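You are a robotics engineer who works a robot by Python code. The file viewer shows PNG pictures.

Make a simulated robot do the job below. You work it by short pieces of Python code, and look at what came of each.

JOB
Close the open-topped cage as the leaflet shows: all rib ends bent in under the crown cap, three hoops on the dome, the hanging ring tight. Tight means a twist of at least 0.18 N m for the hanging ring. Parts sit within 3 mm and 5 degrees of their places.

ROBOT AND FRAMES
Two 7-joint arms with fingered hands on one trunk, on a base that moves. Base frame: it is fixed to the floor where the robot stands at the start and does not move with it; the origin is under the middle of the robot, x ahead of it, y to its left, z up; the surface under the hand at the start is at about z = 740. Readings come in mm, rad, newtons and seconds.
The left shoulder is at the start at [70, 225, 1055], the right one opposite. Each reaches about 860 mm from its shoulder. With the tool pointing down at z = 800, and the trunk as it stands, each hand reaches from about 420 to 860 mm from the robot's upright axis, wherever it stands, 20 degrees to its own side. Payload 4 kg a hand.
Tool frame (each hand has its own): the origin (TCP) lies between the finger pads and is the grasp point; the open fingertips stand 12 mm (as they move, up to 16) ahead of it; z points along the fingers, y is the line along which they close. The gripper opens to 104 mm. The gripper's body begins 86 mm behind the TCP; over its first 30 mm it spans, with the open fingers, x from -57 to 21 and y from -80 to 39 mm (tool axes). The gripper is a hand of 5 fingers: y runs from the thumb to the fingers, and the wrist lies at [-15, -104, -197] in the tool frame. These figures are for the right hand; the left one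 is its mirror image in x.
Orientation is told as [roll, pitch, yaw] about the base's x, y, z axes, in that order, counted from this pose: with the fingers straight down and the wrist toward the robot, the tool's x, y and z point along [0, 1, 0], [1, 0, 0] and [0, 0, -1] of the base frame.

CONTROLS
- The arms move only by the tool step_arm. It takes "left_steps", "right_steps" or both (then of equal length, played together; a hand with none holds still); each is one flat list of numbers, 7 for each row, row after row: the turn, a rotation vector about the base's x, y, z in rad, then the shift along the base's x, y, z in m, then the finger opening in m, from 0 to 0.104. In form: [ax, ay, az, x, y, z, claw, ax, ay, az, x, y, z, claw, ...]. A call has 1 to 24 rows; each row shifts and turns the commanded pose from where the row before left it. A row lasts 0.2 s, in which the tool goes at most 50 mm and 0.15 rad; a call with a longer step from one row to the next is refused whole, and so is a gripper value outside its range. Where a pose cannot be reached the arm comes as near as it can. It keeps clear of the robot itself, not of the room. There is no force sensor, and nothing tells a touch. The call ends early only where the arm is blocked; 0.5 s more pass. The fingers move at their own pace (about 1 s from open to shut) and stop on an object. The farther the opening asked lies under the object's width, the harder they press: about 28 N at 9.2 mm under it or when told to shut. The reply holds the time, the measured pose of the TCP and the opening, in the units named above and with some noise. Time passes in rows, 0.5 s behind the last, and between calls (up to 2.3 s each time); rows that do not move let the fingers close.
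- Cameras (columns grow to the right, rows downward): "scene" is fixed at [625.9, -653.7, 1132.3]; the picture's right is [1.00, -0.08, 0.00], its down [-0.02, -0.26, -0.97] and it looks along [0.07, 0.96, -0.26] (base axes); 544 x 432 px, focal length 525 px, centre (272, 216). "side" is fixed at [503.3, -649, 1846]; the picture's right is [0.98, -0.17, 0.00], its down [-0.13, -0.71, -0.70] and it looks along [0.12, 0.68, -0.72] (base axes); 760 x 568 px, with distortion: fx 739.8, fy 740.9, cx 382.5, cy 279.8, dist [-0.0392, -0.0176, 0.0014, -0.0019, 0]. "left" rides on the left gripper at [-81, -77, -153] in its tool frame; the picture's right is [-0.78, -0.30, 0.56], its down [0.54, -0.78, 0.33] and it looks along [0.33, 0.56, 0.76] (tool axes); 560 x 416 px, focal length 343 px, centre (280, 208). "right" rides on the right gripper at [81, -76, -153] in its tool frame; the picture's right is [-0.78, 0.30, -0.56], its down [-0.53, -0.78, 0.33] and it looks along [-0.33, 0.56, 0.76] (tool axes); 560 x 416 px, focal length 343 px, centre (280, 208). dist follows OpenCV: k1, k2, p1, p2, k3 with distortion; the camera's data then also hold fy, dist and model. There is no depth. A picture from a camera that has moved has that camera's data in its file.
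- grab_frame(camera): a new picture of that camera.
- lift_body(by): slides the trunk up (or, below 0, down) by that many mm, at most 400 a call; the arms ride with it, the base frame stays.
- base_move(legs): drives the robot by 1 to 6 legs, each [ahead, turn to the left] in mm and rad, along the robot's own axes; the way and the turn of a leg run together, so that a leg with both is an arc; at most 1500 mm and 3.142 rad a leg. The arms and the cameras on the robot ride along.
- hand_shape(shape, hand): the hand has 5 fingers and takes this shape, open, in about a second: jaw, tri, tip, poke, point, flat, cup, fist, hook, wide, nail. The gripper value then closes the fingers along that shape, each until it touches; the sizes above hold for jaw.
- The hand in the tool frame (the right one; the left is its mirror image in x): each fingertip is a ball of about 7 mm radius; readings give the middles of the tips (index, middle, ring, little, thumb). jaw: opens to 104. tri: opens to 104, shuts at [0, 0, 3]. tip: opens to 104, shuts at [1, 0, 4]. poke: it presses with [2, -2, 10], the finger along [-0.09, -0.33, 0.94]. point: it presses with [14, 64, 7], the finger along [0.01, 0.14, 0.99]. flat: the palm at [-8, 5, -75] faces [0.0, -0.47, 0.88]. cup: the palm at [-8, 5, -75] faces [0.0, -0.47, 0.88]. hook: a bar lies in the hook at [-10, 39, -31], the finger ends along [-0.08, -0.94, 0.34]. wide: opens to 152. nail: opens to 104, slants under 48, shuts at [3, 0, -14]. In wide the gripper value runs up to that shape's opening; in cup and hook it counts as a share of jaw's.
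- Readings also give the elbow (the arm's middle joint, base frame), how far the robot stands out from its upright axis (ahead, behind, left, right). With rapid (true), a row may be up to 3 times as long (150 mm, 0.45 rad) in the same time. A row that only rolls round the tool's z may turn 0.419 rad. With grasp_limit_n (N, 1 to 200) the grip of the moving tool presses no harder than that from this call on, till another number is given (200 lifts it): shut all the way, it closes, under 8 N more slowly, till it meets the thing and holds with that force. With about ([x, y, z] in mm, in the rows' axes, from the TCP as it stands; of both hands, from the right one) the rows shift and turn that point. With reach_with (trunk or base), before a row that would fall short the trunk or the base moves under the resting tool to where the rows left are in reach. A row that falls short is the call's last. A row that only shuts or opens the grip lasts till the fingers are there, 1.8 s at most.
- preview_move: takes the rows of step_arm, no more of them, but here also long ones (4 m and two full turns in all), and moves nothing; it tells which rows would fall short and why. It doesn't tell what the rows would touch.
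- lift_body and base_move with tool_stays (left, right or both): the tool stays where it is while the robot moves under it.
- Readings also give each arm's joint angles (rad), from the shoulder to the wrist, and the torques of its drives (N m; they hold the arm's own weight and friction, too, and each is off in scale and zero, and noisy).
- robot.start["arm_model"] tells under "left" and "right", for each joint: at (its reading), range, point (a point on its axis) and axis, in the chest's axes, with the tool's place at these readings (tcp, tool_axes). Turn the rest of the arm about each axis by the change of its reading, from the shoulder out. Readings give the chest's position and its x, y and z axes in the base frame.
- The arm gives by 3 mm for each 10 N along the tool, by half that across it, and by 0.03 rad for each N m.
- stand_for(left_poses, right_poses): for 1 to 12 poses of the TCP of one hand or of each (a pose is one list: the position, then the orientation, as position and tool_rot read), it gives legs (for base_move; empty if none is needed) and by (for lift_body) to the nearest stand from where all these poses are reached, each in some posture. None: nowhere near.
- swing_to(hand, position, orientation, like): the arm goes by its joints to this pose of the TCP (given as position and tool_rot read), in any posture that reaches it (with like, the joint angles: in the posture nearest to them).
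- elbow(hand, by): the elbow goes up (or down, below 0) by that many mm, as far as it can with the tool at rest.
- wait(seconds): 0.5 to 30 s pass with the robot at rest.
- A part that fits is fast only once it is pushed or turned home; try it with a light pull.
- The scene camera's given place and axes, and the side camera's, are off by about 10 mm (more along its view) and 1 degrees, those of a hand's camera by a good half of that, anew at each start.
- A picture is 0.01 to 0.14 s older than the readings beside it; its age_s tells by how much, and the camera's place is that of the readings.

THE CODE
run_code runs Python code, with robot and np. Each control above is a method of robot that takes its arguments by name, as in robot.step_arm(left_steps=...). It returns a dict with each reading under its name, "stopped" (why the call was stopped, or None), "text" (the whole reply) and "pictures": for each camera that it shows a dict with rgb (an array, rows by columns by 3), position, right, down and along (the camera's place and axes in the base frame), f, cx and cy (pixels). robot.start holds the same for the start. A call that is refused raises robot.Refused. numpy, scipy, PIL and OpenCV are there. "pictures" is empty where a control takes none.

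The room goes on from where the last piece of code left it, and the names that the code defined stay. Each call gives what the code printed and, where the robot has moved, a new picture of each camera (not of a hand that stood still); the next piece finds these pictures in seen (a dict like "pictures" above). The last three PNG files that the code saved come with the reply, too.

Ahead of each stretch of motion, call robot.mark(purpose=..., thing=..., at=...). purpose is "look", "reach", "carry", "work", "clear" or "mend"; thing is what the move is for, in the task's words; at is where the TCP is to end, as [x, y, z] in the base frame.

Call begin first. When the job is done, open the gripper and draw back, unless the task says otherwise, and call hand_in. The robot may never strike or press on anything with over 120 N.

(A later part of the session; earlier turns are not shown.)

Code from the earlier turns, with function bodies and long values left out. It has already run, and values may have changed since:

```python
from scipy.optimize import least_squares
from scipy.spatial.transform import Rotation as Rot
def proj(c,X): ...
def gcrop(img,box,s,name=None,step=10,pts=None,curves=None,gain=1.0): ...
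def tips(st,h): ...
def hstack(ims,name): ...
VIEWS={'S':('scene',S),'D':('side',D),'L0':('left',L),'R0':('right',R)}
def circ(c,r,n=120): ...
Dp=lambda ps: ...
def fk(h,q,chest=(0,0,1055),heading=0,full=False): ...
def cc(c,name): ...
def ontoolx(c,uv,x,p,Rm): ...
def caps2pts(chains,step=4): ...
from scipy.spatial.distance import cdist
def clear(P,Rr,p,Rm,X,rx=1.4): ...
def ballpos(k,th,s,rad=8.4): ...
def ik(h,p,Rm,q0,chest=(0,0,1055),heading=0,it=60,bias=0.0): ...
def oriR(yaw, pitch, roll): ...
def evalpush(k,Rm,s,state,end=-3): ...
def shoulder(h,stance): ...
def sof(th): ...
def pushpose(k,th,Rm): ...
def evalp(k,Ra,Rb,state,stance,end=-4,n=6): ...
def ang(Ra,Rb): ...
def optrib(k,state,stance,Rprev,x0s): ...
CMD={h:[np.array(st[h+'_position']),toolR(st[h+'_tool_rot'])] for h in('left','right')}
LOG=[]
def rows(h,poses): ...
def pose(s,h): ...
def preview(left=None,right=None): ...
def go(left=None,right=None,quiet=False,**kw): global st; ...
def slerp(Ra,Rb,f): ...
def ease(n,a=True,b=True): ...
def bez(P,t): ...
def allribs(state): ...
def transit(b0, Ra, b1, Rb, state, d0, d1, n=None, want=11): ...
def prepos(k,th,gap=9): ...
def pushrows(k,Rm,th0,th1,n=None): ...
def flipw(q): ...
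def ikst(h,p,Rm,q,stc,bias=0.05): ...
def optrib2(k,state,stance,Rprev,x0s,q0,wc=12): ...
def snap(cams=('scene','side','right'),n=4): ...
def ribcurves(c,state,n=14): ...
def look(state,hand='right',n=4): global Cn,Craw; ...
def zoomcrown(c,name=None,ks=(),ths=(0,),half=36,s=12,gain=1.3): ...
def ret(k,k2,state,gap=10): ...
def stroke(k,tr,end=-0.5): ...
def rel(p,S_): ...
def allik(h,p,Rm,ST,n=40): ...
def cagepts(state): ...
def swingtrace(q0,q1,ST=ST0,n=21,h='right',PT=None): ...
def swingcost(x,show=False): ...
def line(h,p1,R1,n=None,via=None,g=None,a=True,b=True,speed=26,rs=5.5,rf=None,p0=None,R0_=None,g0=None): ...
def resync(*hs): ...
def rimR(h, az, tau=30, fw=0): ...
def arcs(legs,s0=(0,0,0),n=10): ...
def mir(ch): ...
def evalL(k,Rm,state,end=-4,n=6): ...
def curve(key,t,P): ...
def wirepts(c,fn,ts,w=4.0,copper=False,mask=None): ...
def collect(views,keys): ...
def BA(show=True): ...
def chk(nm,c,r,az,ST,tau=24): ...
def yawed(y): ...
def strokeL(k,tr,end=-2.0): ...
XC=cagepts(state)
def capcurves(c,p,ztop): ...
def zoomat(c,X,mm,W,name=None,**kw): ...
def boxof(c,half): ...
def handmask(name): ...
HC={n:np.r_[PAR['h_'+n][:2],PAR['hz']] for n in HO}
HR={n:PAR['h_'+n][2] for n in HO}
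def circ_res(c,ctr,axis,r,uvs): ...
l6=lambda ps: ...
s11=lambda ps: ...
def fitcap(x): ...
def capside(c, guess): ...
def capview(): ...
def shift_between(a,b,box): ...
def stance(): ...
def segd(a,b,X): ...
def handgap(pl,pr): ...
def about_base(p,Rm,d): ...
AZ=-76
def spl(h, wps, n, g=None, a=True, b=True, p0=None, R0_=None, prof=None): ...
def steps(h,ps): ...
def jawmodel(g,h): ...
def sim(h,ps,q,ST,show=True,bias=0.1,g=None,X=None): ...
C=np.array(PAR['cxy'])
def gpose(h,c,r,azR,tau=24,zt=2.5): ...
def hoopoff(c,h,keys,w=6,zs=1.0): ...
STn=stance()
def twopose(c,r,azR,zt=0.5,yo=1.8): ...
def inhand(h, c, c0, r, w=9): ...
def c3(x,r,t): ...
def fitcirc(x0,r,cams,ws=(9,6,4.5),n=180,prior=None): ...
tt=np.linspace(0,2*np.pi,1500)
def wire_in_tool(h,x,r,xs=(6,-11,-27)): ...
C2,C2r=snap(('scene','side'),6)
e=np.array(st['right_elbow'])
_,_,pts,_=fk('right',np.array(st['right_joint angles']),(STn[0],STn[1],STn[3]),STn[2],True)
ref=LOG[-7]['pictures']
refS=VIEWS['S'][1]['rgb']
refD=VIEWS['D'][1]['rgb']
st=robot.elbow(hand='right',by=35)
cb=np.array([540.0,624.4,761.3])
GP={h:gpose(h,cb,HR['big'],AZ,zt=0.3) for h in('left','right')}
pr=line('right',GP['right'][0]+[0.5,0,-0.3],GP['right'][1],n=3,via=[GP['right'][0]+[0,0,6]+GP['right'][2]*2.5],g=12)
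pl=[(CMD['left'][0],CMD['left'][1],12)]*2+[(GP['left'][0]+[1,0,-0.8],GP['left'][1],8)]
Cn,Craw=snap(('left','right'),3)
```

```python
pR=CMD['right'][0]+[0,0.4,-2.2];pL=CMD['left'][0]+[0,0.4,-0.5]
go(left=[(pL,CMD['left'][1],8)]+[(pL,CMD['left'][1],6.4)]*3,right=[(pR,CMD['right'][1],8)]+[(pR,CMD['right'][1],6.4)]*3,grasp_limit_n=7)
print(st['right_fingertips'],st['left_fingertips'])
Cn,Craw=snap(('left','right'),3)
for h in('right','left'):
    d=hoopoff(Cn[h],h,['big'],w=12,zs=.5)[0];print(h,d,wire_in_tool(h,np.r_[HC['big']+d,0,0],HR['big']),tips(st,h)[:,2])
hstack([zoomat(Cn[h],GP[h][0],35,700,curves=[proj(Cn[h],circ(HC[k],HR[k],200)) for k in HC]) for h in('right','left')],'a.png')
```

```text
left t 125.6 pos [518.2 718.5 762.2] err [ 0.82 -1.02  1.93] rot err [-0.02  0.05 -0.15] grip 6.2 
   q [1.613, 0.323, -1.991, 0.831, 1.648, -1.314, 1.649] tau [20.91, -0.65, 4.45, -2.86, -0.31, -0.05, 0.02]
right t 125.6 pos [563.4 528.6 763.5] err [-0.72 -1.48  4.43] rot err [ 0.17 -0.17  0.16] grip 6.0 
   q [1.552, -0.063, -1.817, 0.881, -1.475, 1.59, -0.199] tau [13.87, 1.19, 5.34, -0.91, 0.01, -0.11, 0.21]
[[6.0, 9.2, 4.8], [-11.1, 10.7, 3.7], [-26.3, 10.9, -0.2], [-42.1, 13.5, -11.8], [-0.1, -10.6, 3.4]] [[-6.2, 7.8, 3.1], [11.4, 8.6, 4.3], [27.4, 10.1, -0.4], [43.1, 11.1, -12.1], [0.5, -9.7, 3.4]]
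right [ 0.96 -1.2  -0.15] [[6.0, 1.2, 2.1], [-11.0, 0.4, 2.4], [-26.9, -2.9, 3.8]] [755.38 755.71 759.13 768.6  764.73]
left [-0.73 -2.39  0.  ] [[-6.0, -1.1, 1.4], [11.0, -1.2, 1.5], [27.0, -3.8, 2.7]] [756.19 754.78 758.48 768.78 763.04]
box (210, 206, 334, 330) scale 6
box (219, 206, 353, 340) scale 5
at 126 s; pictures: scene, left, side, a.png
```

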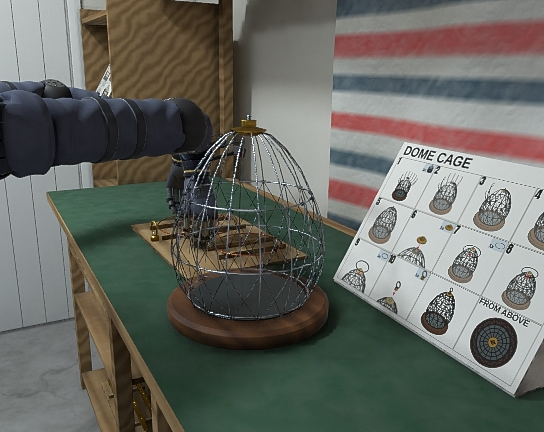

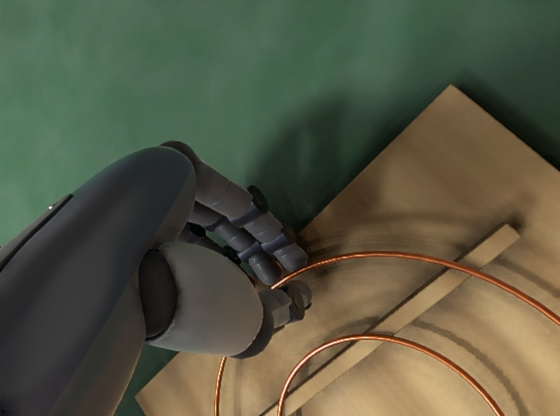

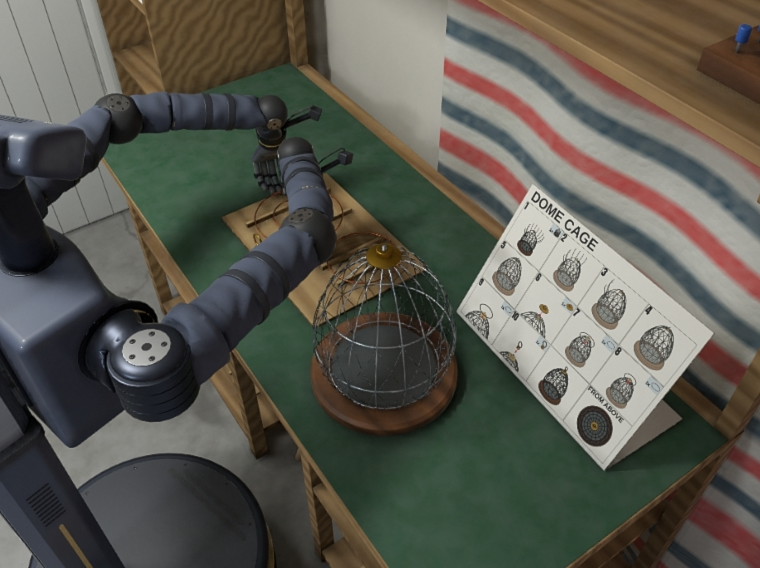

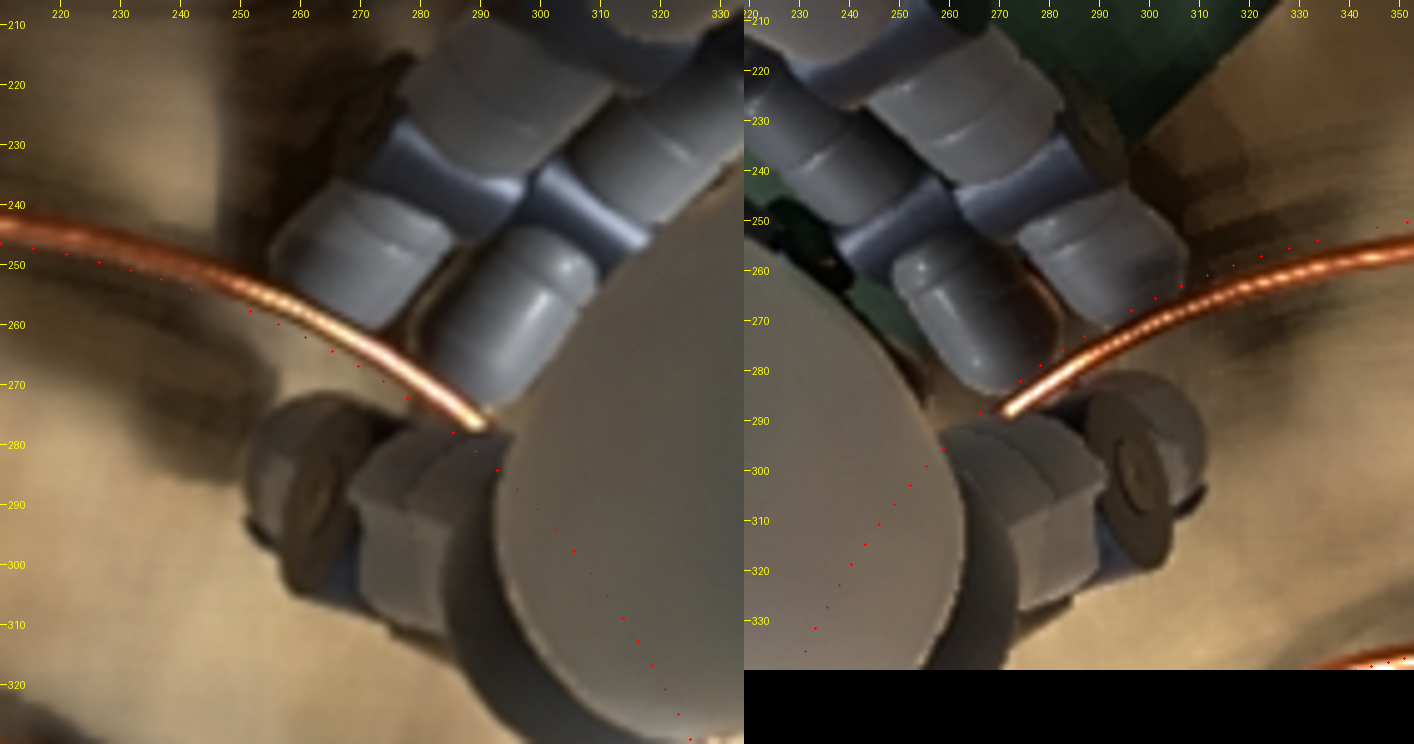

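```python
pR=CMD['right'][0]+[0,0,1.4];pL=CMD['left'][0]+[0,0,0]
go(left=[(pL,CMD['left'][1],0)]*4,right=[(pR,CMD['right'][1],0)]*4,grasp_limit_n=5)
print(st['right_fingertips'],st['left_fingertips'])
Cn,Craw=snap(('left','right'),3)
for h in('right','left'):
    d=hoopoff(Cn[h],h,['big'],w=12,zs=.5)[0];print(h,d,wire_in_tool(h,np.r_[HC['big']+d,0,0],HR['big']),tips(st,h)[:,2])
hstack([zoomat(Cn[h],GP[h][0],35,700,curves=[proj(Cn[h],circ(HC[k],HR[k],200)) for k in HC]) for h in('right','left')],'a.png')
```

```text
left t 127.5 pos [517.8 718.3 761.6] err [ 0.42 -1.22  1.33] rot err [-0.03  0.1  -0.17] grip 0.0 
   q [1.616, 0.326, -1.991, 0.841, 1.646, -1.314, 1.653] tau [22.11, -0.03, 4.6, -3.0, -0.37, -0.05, 0.08]
right t 127.5 pos [563.6 529.7 761.2] err [-0.52 -0.38  0.73] rot err [0.27 0.12 0.22] grip 0.0 
   q [1.534, -0.058, -1.782, 0.883, -1.51, 1.607, -0.197] tau [17.05, 0.77, 6.82, -1.12, 0.05, 0.23, 0.16]
[[5.4, 2.7, 3.8], [-11.8, 4.4, 3.0], [-28.0, 1.5, 1.1], [-42.7, 2.4, -13.0], [0.9, -8.9, 2.4]] [[-6.0, 4.7, 2.3], [11.0, 4.4, 3.3], [27.0, 3.5, -0.1], [42.9, 3.4, -12.5], [-0.9, -3.8, 1.8]]
right [-1.21  1.57 -0.05] [[6.0, -1.9, 0.8], [-11.0, -2.4, 1.0], [-27.0, -5.4, 2.4]] [756.62 756.67 759.61 772.1  762.67]
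left [-1.69  1.93  0.16] [[-6.1, 2.8, -1.1], [10.9, 2.6, -1.0], [27.0, -0.1, 0.2]] [757.58 756.82 760.32 771.71 761.5 ]
box (209, 205, 333, 329) scale 6
box (219, 208, 353, 342) scale 5
at 128 s; pictures: scene, right, left, side, a.png
```

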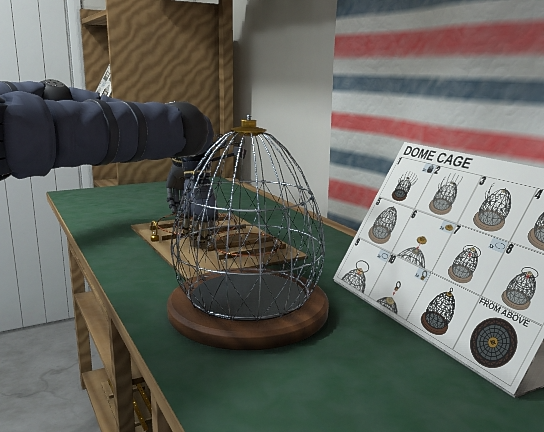

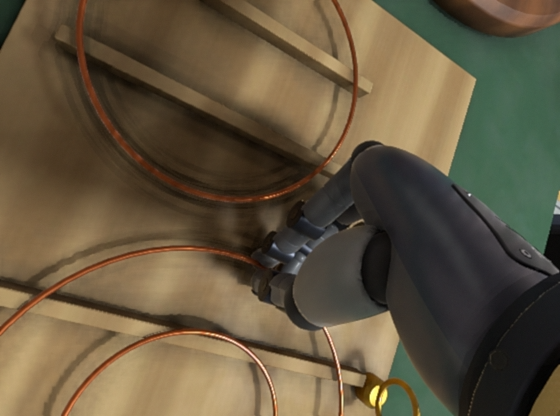

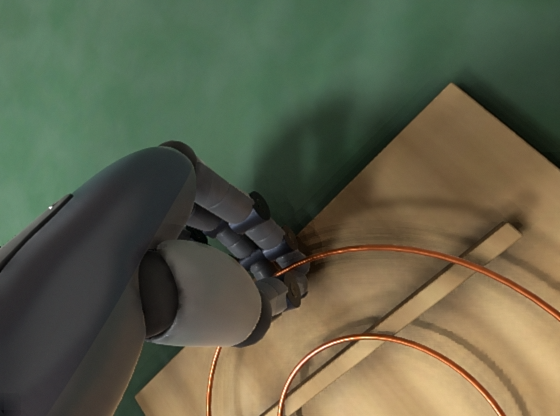

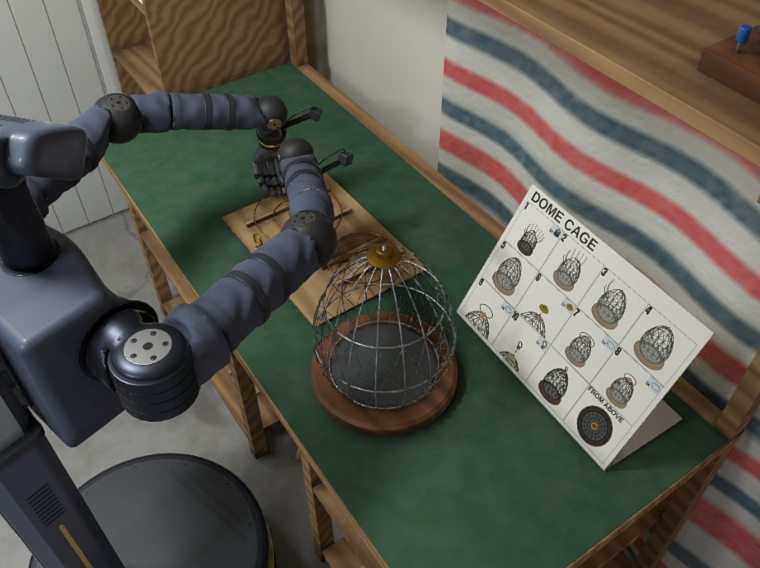

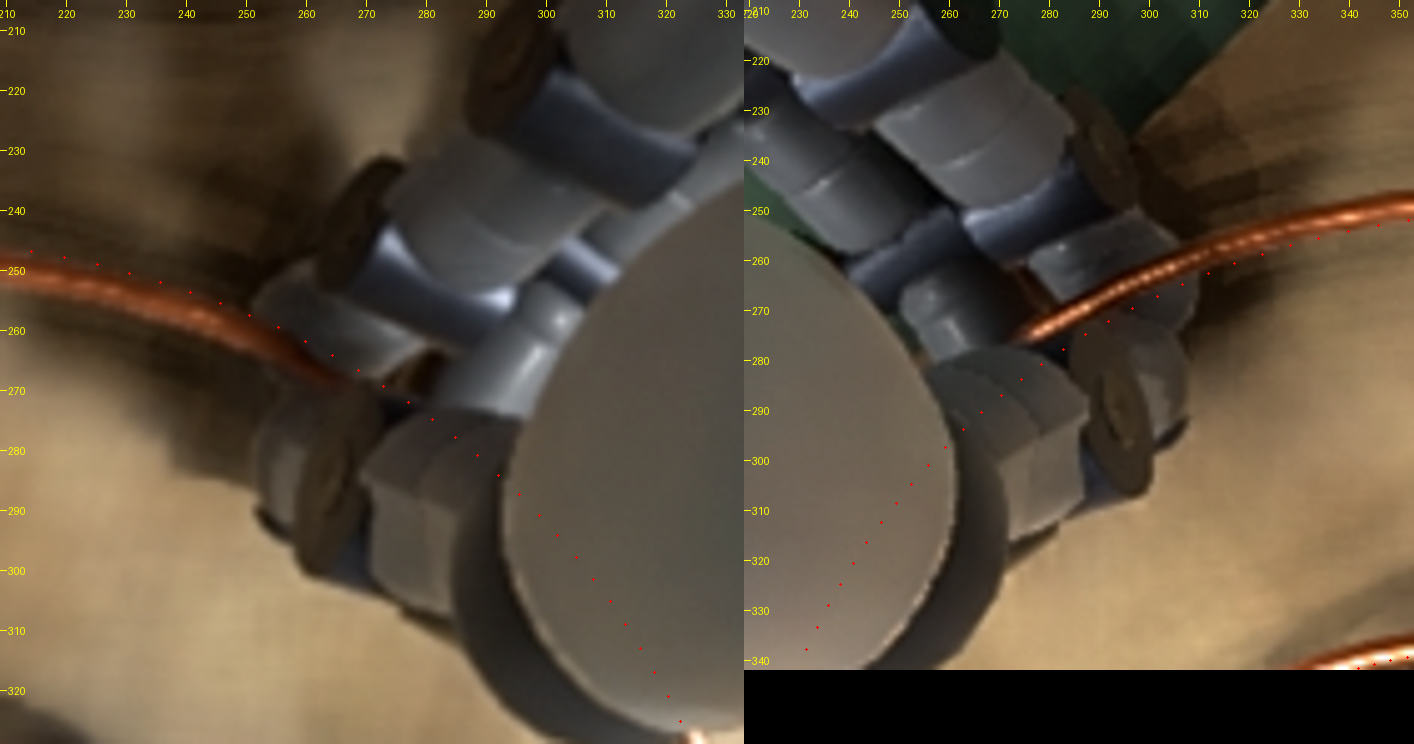

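```python
x0=fitcirc(np.r_[540,626,761.3,0,0],HR['big'],Cn,ws=(8,6,4.5));print([wire_in_tool(h,x0,HR['big']) for h in('right','left')])
robot.mark(purpose='carry',thing='large hoop',at=[680,78,964])
ps={h:[(CMD[h][0]+[0,0,z],CMD[h][1],0) for z in(3,9,16)] for h in('left','right')}
go(**ps);print(st['right_elbow'])
print(st['right_fingertips'],st['left_fingertips'])
Cn,Craw=snap(('left','right'),3)
x1=fitcirc(x0+[0,0,15,0,0],HR['big'],Cn,ws=(12,6,4.5));print([wire_in_tool(h,x1,HR['big']) for h in('right','left')])
hstack([zoomat(Cn[h],pose(st,h)[0],35,700,curves=[proj(Cn[h],c3(x1,HR['big'],tt[::8]))]) for h in('right','left')],'a.png')
```

```text
fit [539.4 626.9 756.7] [ 4.06 -1.5 ] [('left', 21), ('right', 23)] rms 0.51
[[[6.0, 1.5, 10.7], [-11.0, 1.3, 11.6], [-27.0, -1.5, 13.4]], [[-6.0, 2.3, -2.6], [11.0, 2.4, -1.8], [27.0, -0.0, 0.3]]]
left t 128.5 pos [517.3 718.4 776.5] err [-0.08 -1.12  0.23] rot err [ 0.19 -0.06 -0.13] grip 0.0 
   q [1.646, 0.33, -1.991, 0.85, 1.658, -1.337, 1.651] tau [21.93, -0.23, 4.9, -3.03, -0.26, -0.04, 0.03]
right t 128.5 pos [563.9 529.1 777.8] err [-0.22 -0.98  1.33] rot err [0.25 0.22 0.27] grip 0.0 
   q [1.534, -0.047, -1.703, 0.897, -1.56, 1.665, -0.192] tau [17.75, 1.48, 7.19, -0.86, 0.09, 0.33, 0.13]
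[544.5, 234.9, 1035.6]
[[5.4, 2.7, 3.8], [-11.8, 4.4, 3.0], [-28.0, 1.5, 1.1], [-42.7, 2.4, -13.0], [0.9, -8.9, 2.4]] [[-6.0, 4.7, 2.3], [11.0, 4.4, 3.3], [28.4, 3.6, 0.8], [42.9, 3.4, -12.5], [-0.9, -3.8, 1.8]]
fit [540.2 626.7 773.4] [ 4.29 -1.78] [('left', 27), ('right', 27)] rms 0.44
[[[6.0, 1.3, 10.9], [-11.0, 1.1, 12.0], [-27.1, -1.8, 13.9]], [[-6.1, 1.0, -4.2], [11.1, 0.9, -3.3], [27.0, -1.6, -1.1]]]
box (209, 204, 333, 328) scale 6
box (218, 207, 352, 341) scale 5
at 129 s; pictures: scene, right, left, side, a.png
```

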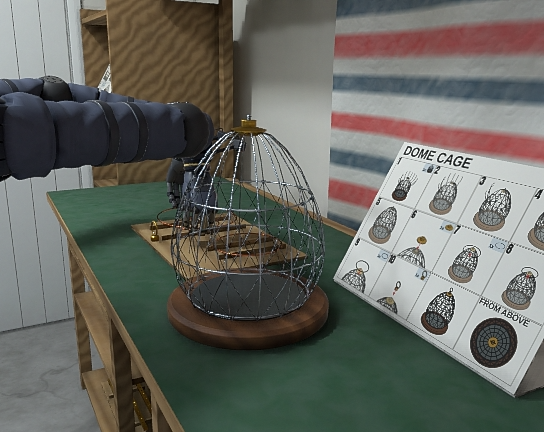

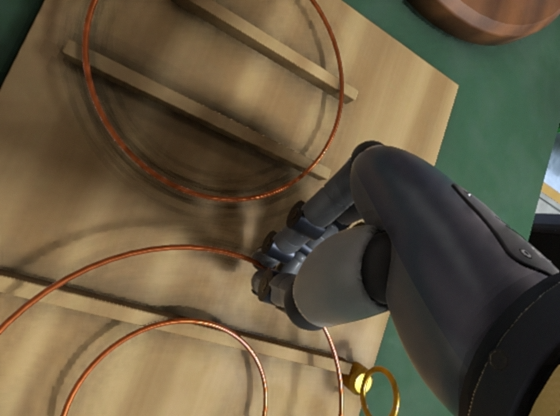

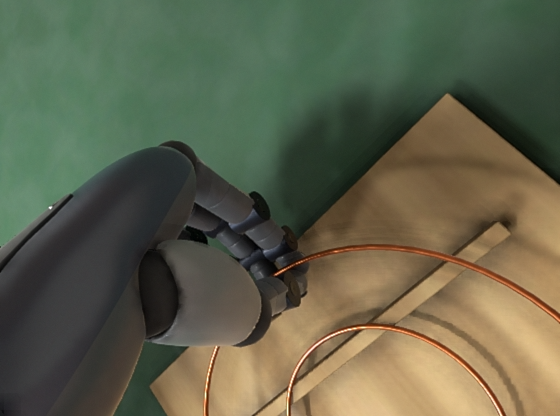

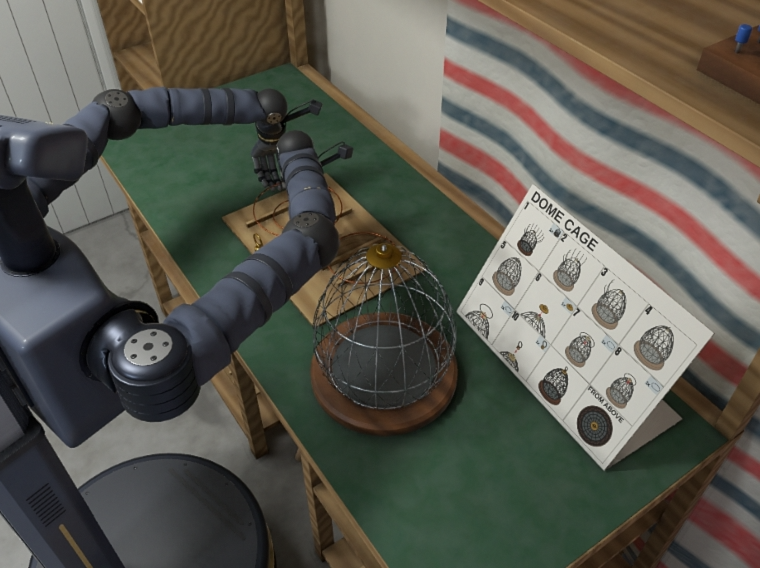

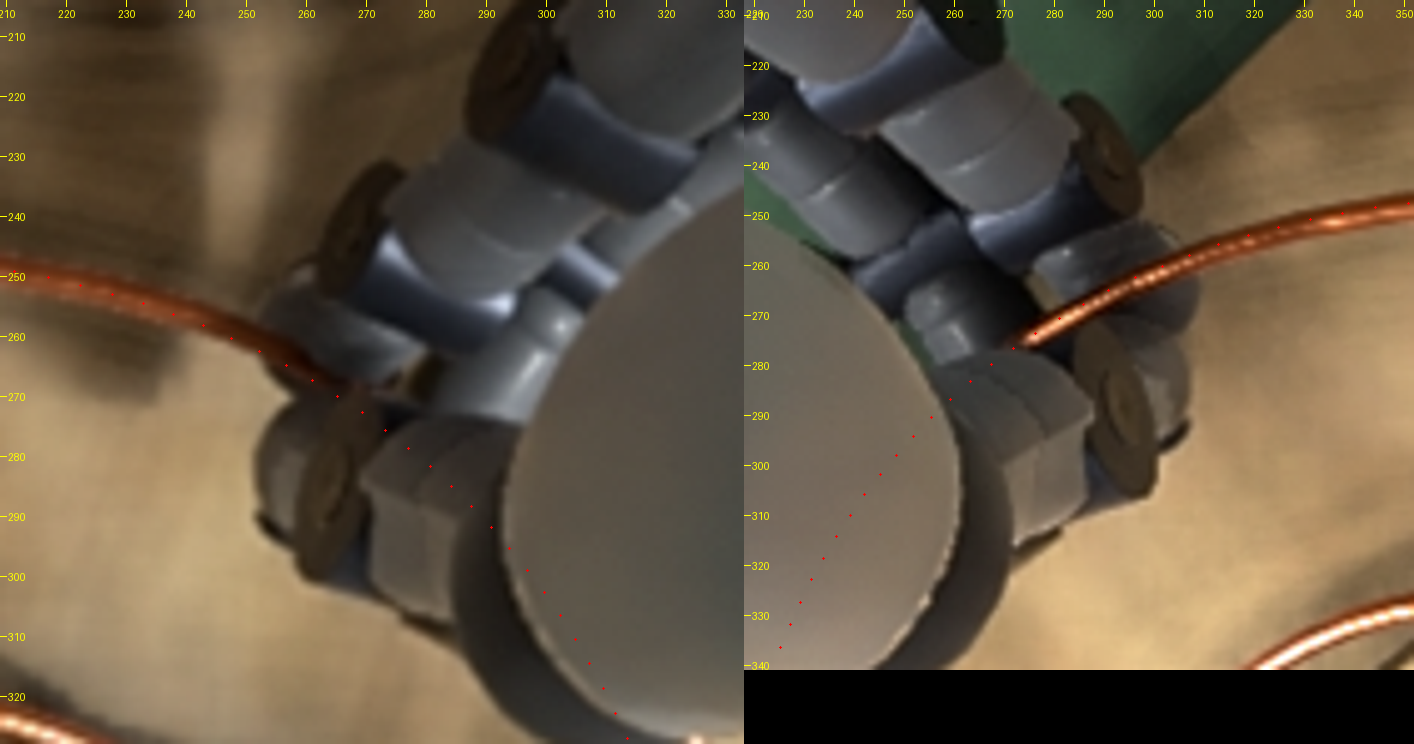

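```python
HOLD={h:Craw[h] for h in('left','right')};HP={h:pose(st,h) for h in('left','right')};HCMD={h:[CMD[h][0].copy(),CMD[h][1].copy()] for h in CMD}
def chestT(s):return np.array(s['chest position']),np.array(s['chest axes']).T
def ride(s0,s1,hs=('left','right')):
    # carry the commanded poses along with the chest
    (p0,A0),(p1,A1)=chestT(s0),chestT(s1);d=np.arctan2(A1[1,0],A1[0,0])-np.arctan2(A0[1,0],A0[0,0]);Rz=Rot.from_euler('z',d).as_matrix()
    for h in hs:
        a,b=pose(s0,h),pose(s1,h);off=CMD[h][0]-a[0];dR=CMD[h][1]@a[1].T
        CMD[h]=[b[0]+Rz@off,Rz@dR@Rz.T@b[1]]
s0=st
st=robot.lift_body(by=145);print(st['stopped'],st['left_position'],st['right_position'],st['right_fingertips'])
st=robot.base_move(legs=[[0,-0.225]]);ride(s0,st);print(st['text']);print(CMD)
```

```text
None [517.6, 719.5, 921.3] [563.9, 530.0, 920.4] [[5.4, 2.7, 3.8], [-11.8, 4.4, 3.0], [-28.0, 1.5, 1.1], [-42.7, 2.4, -13.0], [0.9, -8.9, 2.4]]
time: 132.5
left_position: [638.6, 614.2, 922.0]
left_tool_rot: [0.001, 0.42, 1.59]
left_grip_width: 0.0
left_shape: jaw
left_fingertips: [[-6.0, 4.7, 2.3], [11.0, 4.4, 3.3], [27.6, 2.3, 0.8], [42.9, 3.4, -12.5], [-0.9, -3.8, 1.8]]
left_joint angles: [1.649, 0.328, -2.0, 0.852, 1.667, -1.337, 1.651]
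left_joint torques: [22.25, -0.35, 4.58, -3.36, -0.39, 0.0, 0.01]
left_elbow: [324.9, 582.0, 1213.2]
right_position: [642.2, 419.5, 921.8]
right_tool_rot: [-0.001, 0.42, -1.545]
right_grip_width: 0.0
right_shape: jaw
right_fingertips: [[5.4, 2.7, 3.8], [-11.8, 4.4, 3.0], [-28.0, 1.5, 1.1], [-42.7, 2.4, -13.0], [0.9, -8.9, 2.4]]
right_joint angles: [1.525, -0.047, -1.686, 0.895, -1.578, 1.674, -0.194]
right_joint torques: [18.06, 1.94, 7.18, -0.76, 0.05, 0.54, 0.17]
right_elbow: [554.3, 131.6, 1179.1]
trunk travel left (down, up): [-692.0, 248.0]
robot x, y, heading: [115.5, 133.6, 0.463]
stands out: [737.0, 270.0, 392.0, 308.0]
chest position: [113.9, 128.3, 1197.8]
chest axes: [[0.8965, 0.443, -0.0002], [-0.443, 0.8965, -0.0005], [0.0, 0.0005, 1.0]]
{'left': [array([638.93, 615.27, 921.77]), array([[-1.  , -0.02,  0.01],
       [-0.02,  0.91, -0.41],
       [ 0.  , -0.41, -0.91]])], 'right': [array([642.63, 420.41, 920.47]), array([[ 1.  ,  0.02, -0.01],
       [ 0.02, -0.91,  0.4 ],
       [ 0.  , -0.4 , -0.92]])]}
at 133 s; pictures: scene, right, left, side
```

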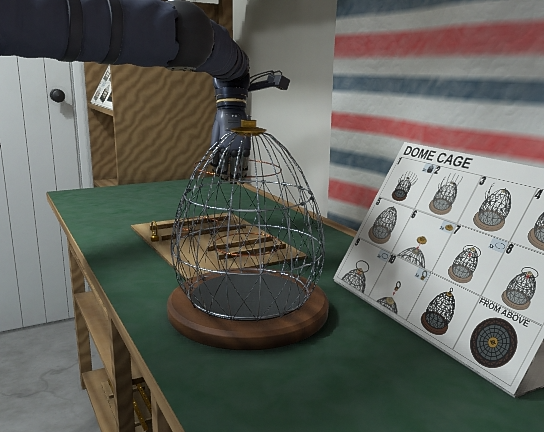

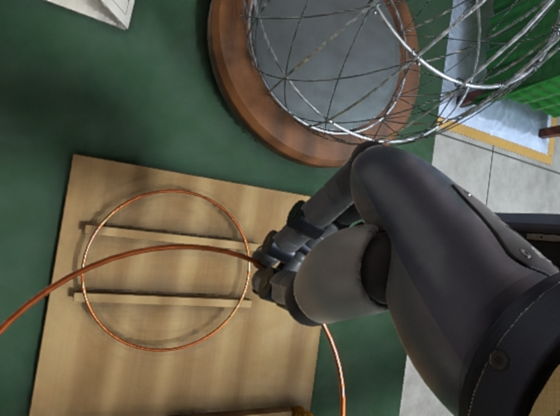

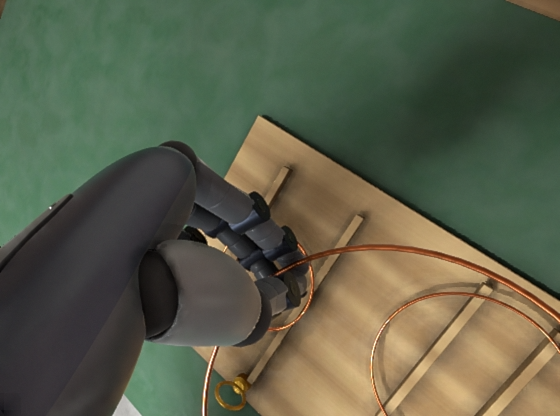

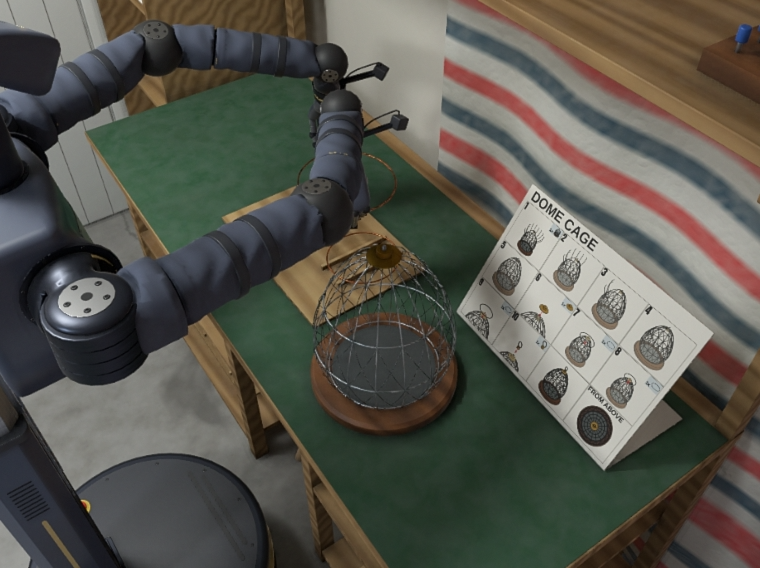

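```python
STn=stance();qL=np.array(st['left_joint angles']);qR=np.array(st['right_joint angles'])
def pair(wps,dyaw,n,c0,a=True,b=True,yawend=0.8,g=0,P0=None):
    P0=P0 or CMD
    path=spl('left',[(w,np.eye(3)) for w in wps],n,p0=c0,R0_=np.eye(3),a=a,b=b);fs=ease(n,a,b);o={'left':[],'right':[]}
    for (c,_),f in zip(path,fs):
        u=min(1,f/yawend);Rz=Rot.from_euler('z',dyaw*u,degrees=True).as_matrix()
        for h in o:o[h].append((c+Rz@(P0[h][0]-c0),Rz@P0[h][1],g))
    return o
def pairstate():
    d=CMD['right'][0]-CMD['left'][0];return (CMD['left'][0]+CMD['right'][0])/2,np.degrees(np.arctan2(d[1],d[0]))
c0,az0=pairstate();print(c0,az0)
for azf in(-72.45,-94.95):
    ps=pair([(643,480,1020),(647,385,1092),(650,275,1106),(651.7,190,1098),(651.7,167,1060),(651.7,167,1000)],azf-az0,24,c0)
    print(azf,steps('left',ps['left']),steps('right',ps['right']))
    sim('left',ps['left'],qL,STn,False);sim('right',ps['right'],qR,STn,False)
    print([round(cdist(circ((a[0]+b[0])/2,HR['big']),XC).min()) for a,b in zip(ps['left'],ps['right'])])
    print(preview(**ps))
```

```text
[640.78 517.84 921.12] -88.91276500923956
-72.45 (np.float64(30.72000041258056), np.float64(0.02047378440144099)) (np.float64(30.037819084240287), np.float64(0.020473784401441004))
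left maxerr 0 min margin 0.26 hand [310, 308, 307, 305, 303, 300, 293, 282, 267, 250, 231, 208, 185, 161, 140, 120, 100, 78, 56, 39, 26, 18, 13, 10] arm 128 q end [ 1.88 -0.14 -1.93  1.21  1.91 -1.53  2.67] elb [ 384.  441. 1290.]
right maxerr 0 min margin 0.28 hand [85, 86, 88, 89, 90, 91, 90, 88, 85, 79, 70, 58, 40, 28, 30, 45, 60, 60, 53, 43, 32, 24, 17, 13] arm 99 q end [ 1.97  1.01 -2.    1.89 -1.53  1.61 -0.59] elb [ 557. -205. 1264.]
[134, 134, 136, 137, 135, 132, 128, 122, 113, 103, 91, 78, 63, 45, 42, 55, 72, 73, 66, 50, 37, 28, 22, 17]
every row is in reach
-94.95 (np.float64(30.363000314318732), np.float64(0.00750815841156045)) (np.float64(30.250401663442517), np.float64(0.007508158411560452))
left maxerr 0 min margin 0.21 hand [310, 308, 307, 305, 303, 300, 293, 282, 268, 251, 232, 209, 186, 163, 142, 122, 101, 78, 56, 39, 26, 18, 13, 10] arm 127 q end [ 1.78 -0.18 -1.84  1.02  1.73 -1.56  2.18] elb [ 394.  431. 1260.]
right maxerr 0 min margin 0.26 hand [85, 86, 88, 90, 91, 91, 91, 89, 85, 81, 73, 60, 44, 28, 29, 42, 58, 60, 53, 43, 33, 24, 17, 13] arm 99 q end [ 2.    1.02 -2.02  2.01 -1.43  1.64 -0.1 ] elb [ 552. -210. 1268.]
[134, 134, 136, 137, 135, 132, 128, 122, 113, 103, 91, 78, 63, 45, 42, 55, 72, 73, 66, 50, 37, 28, 22, 17]
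every row is in reach
at 133 s; pictures: scene, side
```

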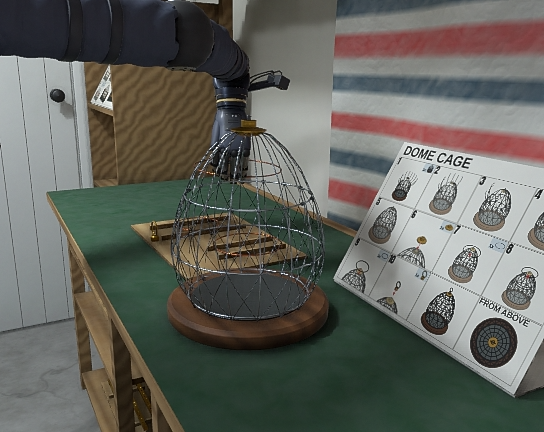

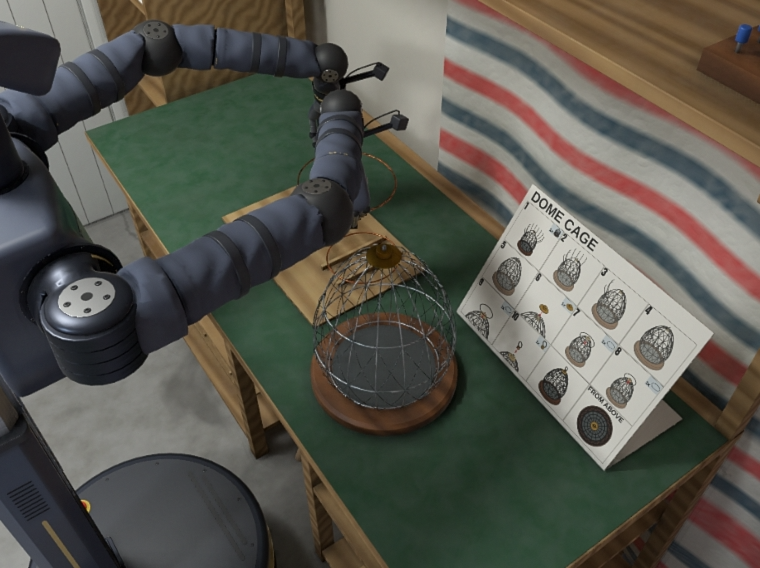

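```python
azf=-72.45
ps=pair([(643,480,1020),(647,385,1092),(650,275,1106),(652.2,190,1098),(652.4,167,1055),(652.4,167,990)],azf-az0,24,c0)
go(**ps);print(st['right_fingertips'],st['left_fingertips'])
Cn,Craw=snap(('left','right','scene','side'),4)
cm=(pose(st,'left')[0]+pose(st,'right')[0])/2+[-0.7,2.3,0];print(cm)
xb=fitcirc(np.r_[cm,0,0],HR['big'],Cn,ws=(6,4.5));print([wire_in_tool(h,xb,HR['big']) for h in('right','left')])
hstack([zoomat(Cn[h],np.r_[C,990],125,900,curves=[proj(Cn[h],c3(xb,HR['big'],tt[::25]))],gain=1.4) for h in('scene','side')],'a.png')
hstack([gcrop(Cn[h]['rgb'],(0,180,400,416) if h=='right' else (160,180,560,416),2.3,None,step=20,curves=[proj(Cn[h],c3(xb,HR['big'],tt[::12])),proj(Cn[h],circ(np.r_[C,944.5],100.9,120))]) for h in('right','left')],'b.png')
```

```text
left t 137.7 pos [621.6 258.3 988.9] err [-1.42 -1.61 -1.75] rot err [ 0.28  0.03 -0.12] grip 0.0 
   q [1.688, -0.101, -1.689, 1.215, 1.634, -1.7, 2.719] tau [18.84, 1.34, 5.92, -1.27, -0.16, -0.57, 0.06]
right t 137.7 pos [680.4  73.6 991.5] err [-1.38 -0.49  2.15] rot err [0.36 0.39 0.01] grip 0.0 
   q [1.909, 1.019, -1.953, 1.895, -1.553, 1.618, -0.586] tau [11.03, -1.61, 8.57, -1.66, -0.29, 0.28, 0.24]
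[[6.3, 4.2, 3.4], [-11.8, 4.4, 3.0], [-28.2, 1.0, 0.3], [-42.7, 2.4, -13.0], [0.6, -8.3, 2.8]] [[-5.7, 3.6, 2.9], [11.2, 3.9, 3.5], [27.9, 0.8, 0.4], [42.9, 3.4, -12.5], [0.1, -3.5, 2.4]]
[650.3  168.25 990.2 ]
fit [650.7 167.1 988. ] [-1.11  0.77] [('left', 10), ('right', 27), ('scene', 14), ('side', 25)] rms 0.69
[[[6.1, 0.2, 2.3], [-11.1, -0.3, 2.2], [-27.1, -3.4, 3.4]], [[-6.1, 2.4, 1.6], [10.9, 1.8, 1.5], [26.9, -1.3, 2.5]]]
box (168, 85, 328, 245) scale 6
box (305, 203, 461, 359) scale 6
at 138 s; pictures: scene, right, left, side, a.png, b.png
```

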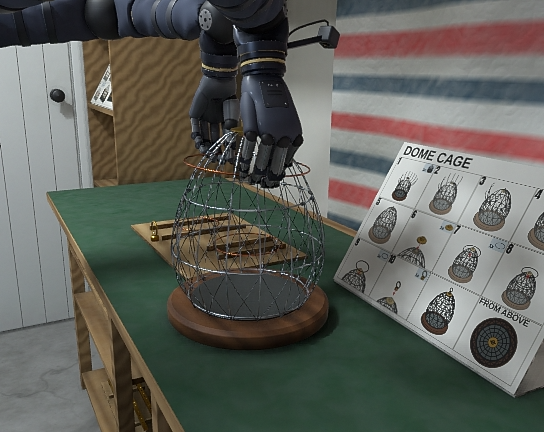

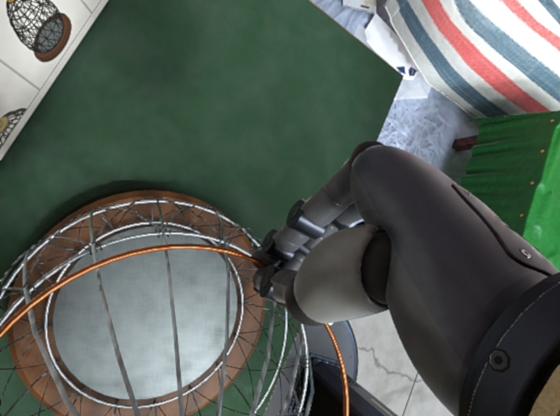

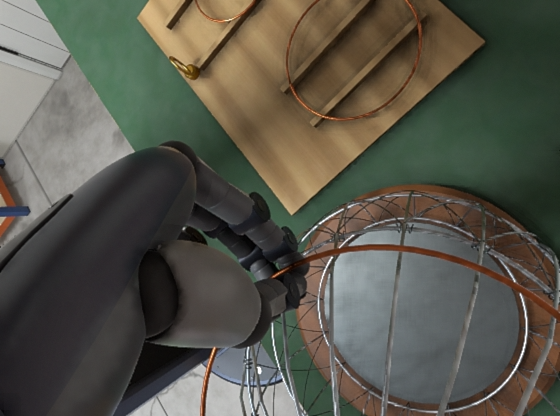

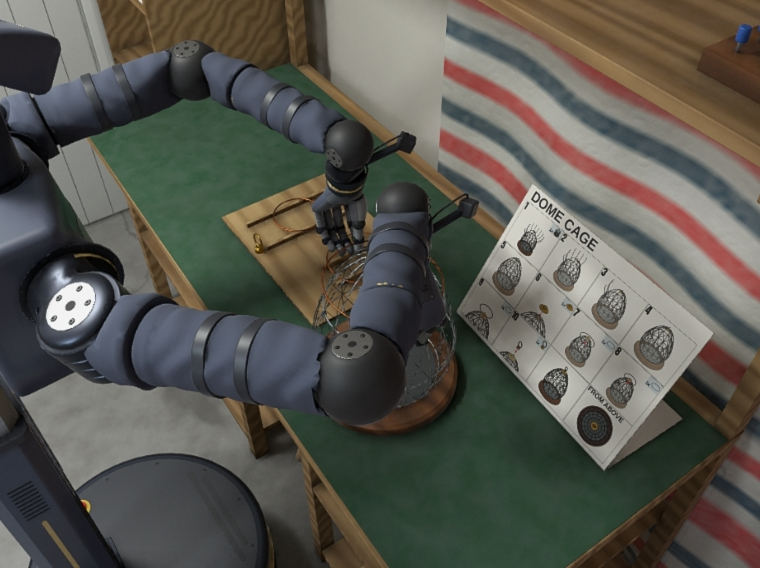

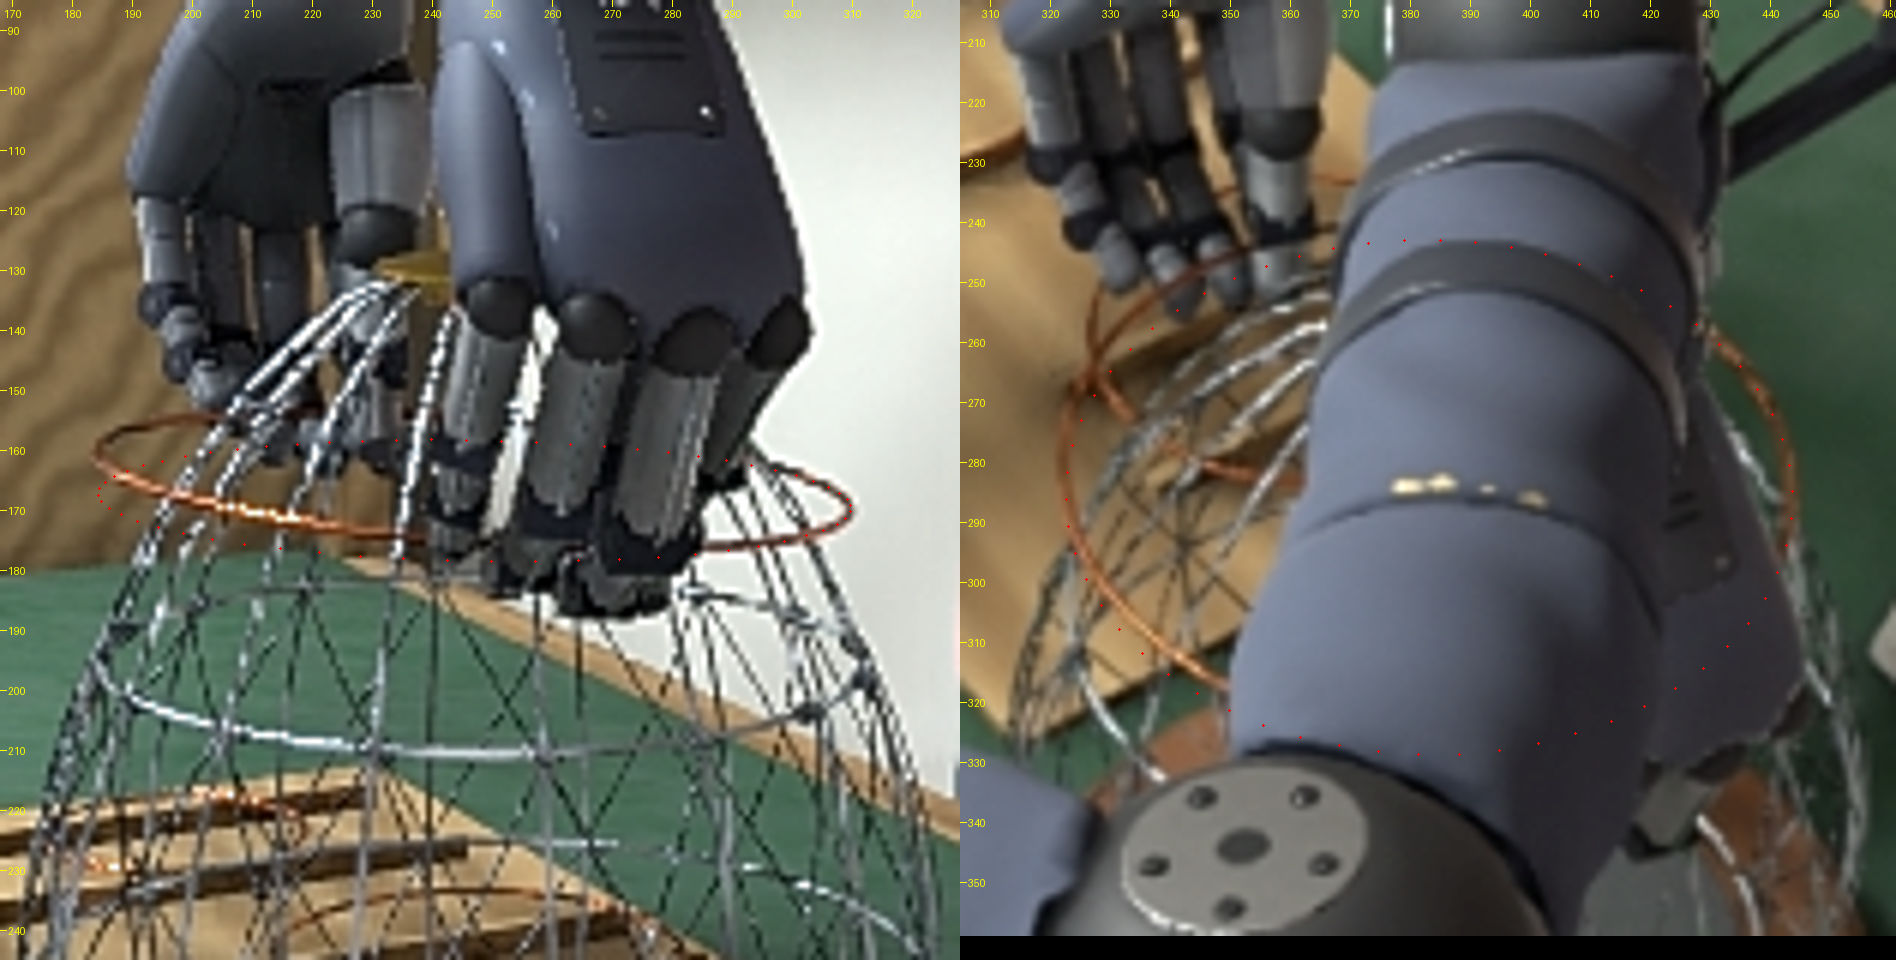

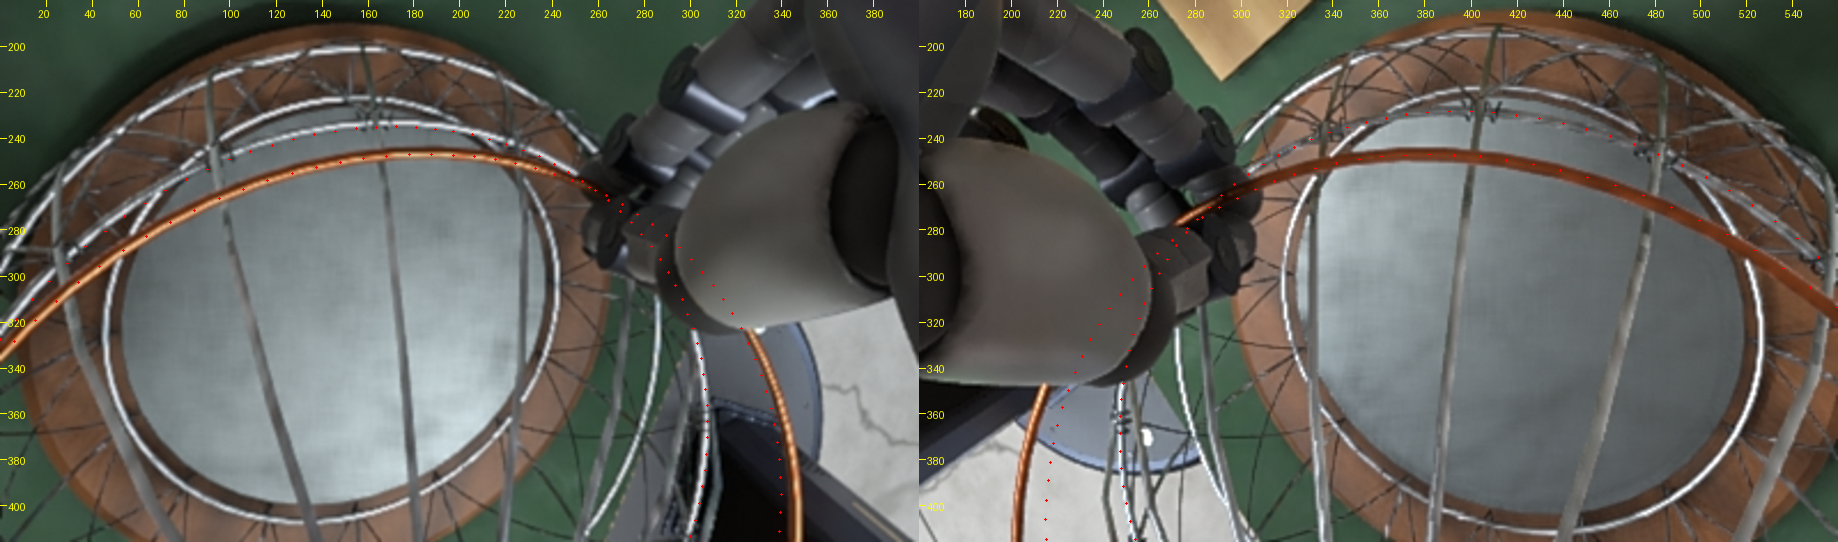

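```python
man={'scene':[(184,161),(190,155.6),(200,167.6),(215,171),(230,173.6),(290,176),(302,174),(309.7,170),(303,164.8)],'side':[(322,280),(325,297),(335,309),(349,318.5),(330,261),(340,251),(443.5,283),(438,269),(431,261)],
'right':[(0,335),(60,285),(120,258),(180,246.5),(240,255),(330,329),(346,380),(347,410)],'left':[(275,275),(320,255),(385,246.5),(450,258),(500,278),(558,315),(214,350),(204,390),(202.5,412)]}
def manfit(man,cams,x0,r):
    def f(x):
        o=[]
        for h,v in man.items():
            P=proj(cams[h],c3(x,r,tt));v=np.array(v,float);j=cdist(v,P).argmin(1).clip(1,len(tt)-2);tg=P[j+1]-P[j-1];tg/=np.linalg.norm(tg,axis=1)[:,None]
            o.append(((v-P[j])*np.stack([-tg[:,1],tg[:,0]],1)).sum(1)*(1 if h in('scene','side') else .5))
        return np.concatenate(o)
    s=least_squares(f,x0,x_scale=[1,1,1,.01,.01],loss='soft_l1');print(s.x[:3].round(1),np.degrees(s.x[3:]).round(2),s.fun.round(1));return s.x
xb=manfit(man,Cn,np.r_[650.5,168,992,0,0.05],HR['big'])
xb=fitcirc(xb,HR['big'],Cn,ws=(5,4.5));print([wire_in_tool(h,xb,HR['big']) for h in('right','left')])
hstack([zoomat(Cn[h],np.r_[C,990],125,900,curves=[proj(Cn[h],c3(xb,HR['big'],tt[::25]))],gain=1.4) for h in('scene','side')],'a.png')
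hstack([gcrop(Cn[h]['rgb'],(0,180,400,416) if h=='right' else (160,180,560,416),2.3,None,step=20,curves=[proj(Cn[h],c3(xb,HR['big'],tt[::12]))]) for h in('right','left')],'b.png')
```

```text
[650.2 167.3 993.6] [-0.45  4.3 ] [ 0.4  0.4 -0.4 -0.2  0.1  0.1 -0.2  0.4  0.2  0.1  1.5  1.1  1.  -0.9 -0.2  0.4 -0.1 -0.7  0.8  0.8  0.4  1.   0.7  0.7  0.4 -0.2  1.5  1.1  1.   0.1 -0.2
 -0.3  1.   0.5  0.2]
fit [651.  167.3 993.1] [-0.5   4.14] [('left', 9), ('right', 23), ('scene', 46), ('side', 30)] rms 0.53
[[[6.0, -0.8, 0.5], [-11.0, -1.7, -0.4], [-26.9, -5.1, -0.1]], [[-6.0, -0.5, -5.4], [11.1, -1.5, -6.2], [27.0, -5.0, -5.9]]]
box (168, 85, 328, 245) scale 6
box (305, 203, 461, 359) scale 6
at 138 s; pictures: a.png, b.png
```

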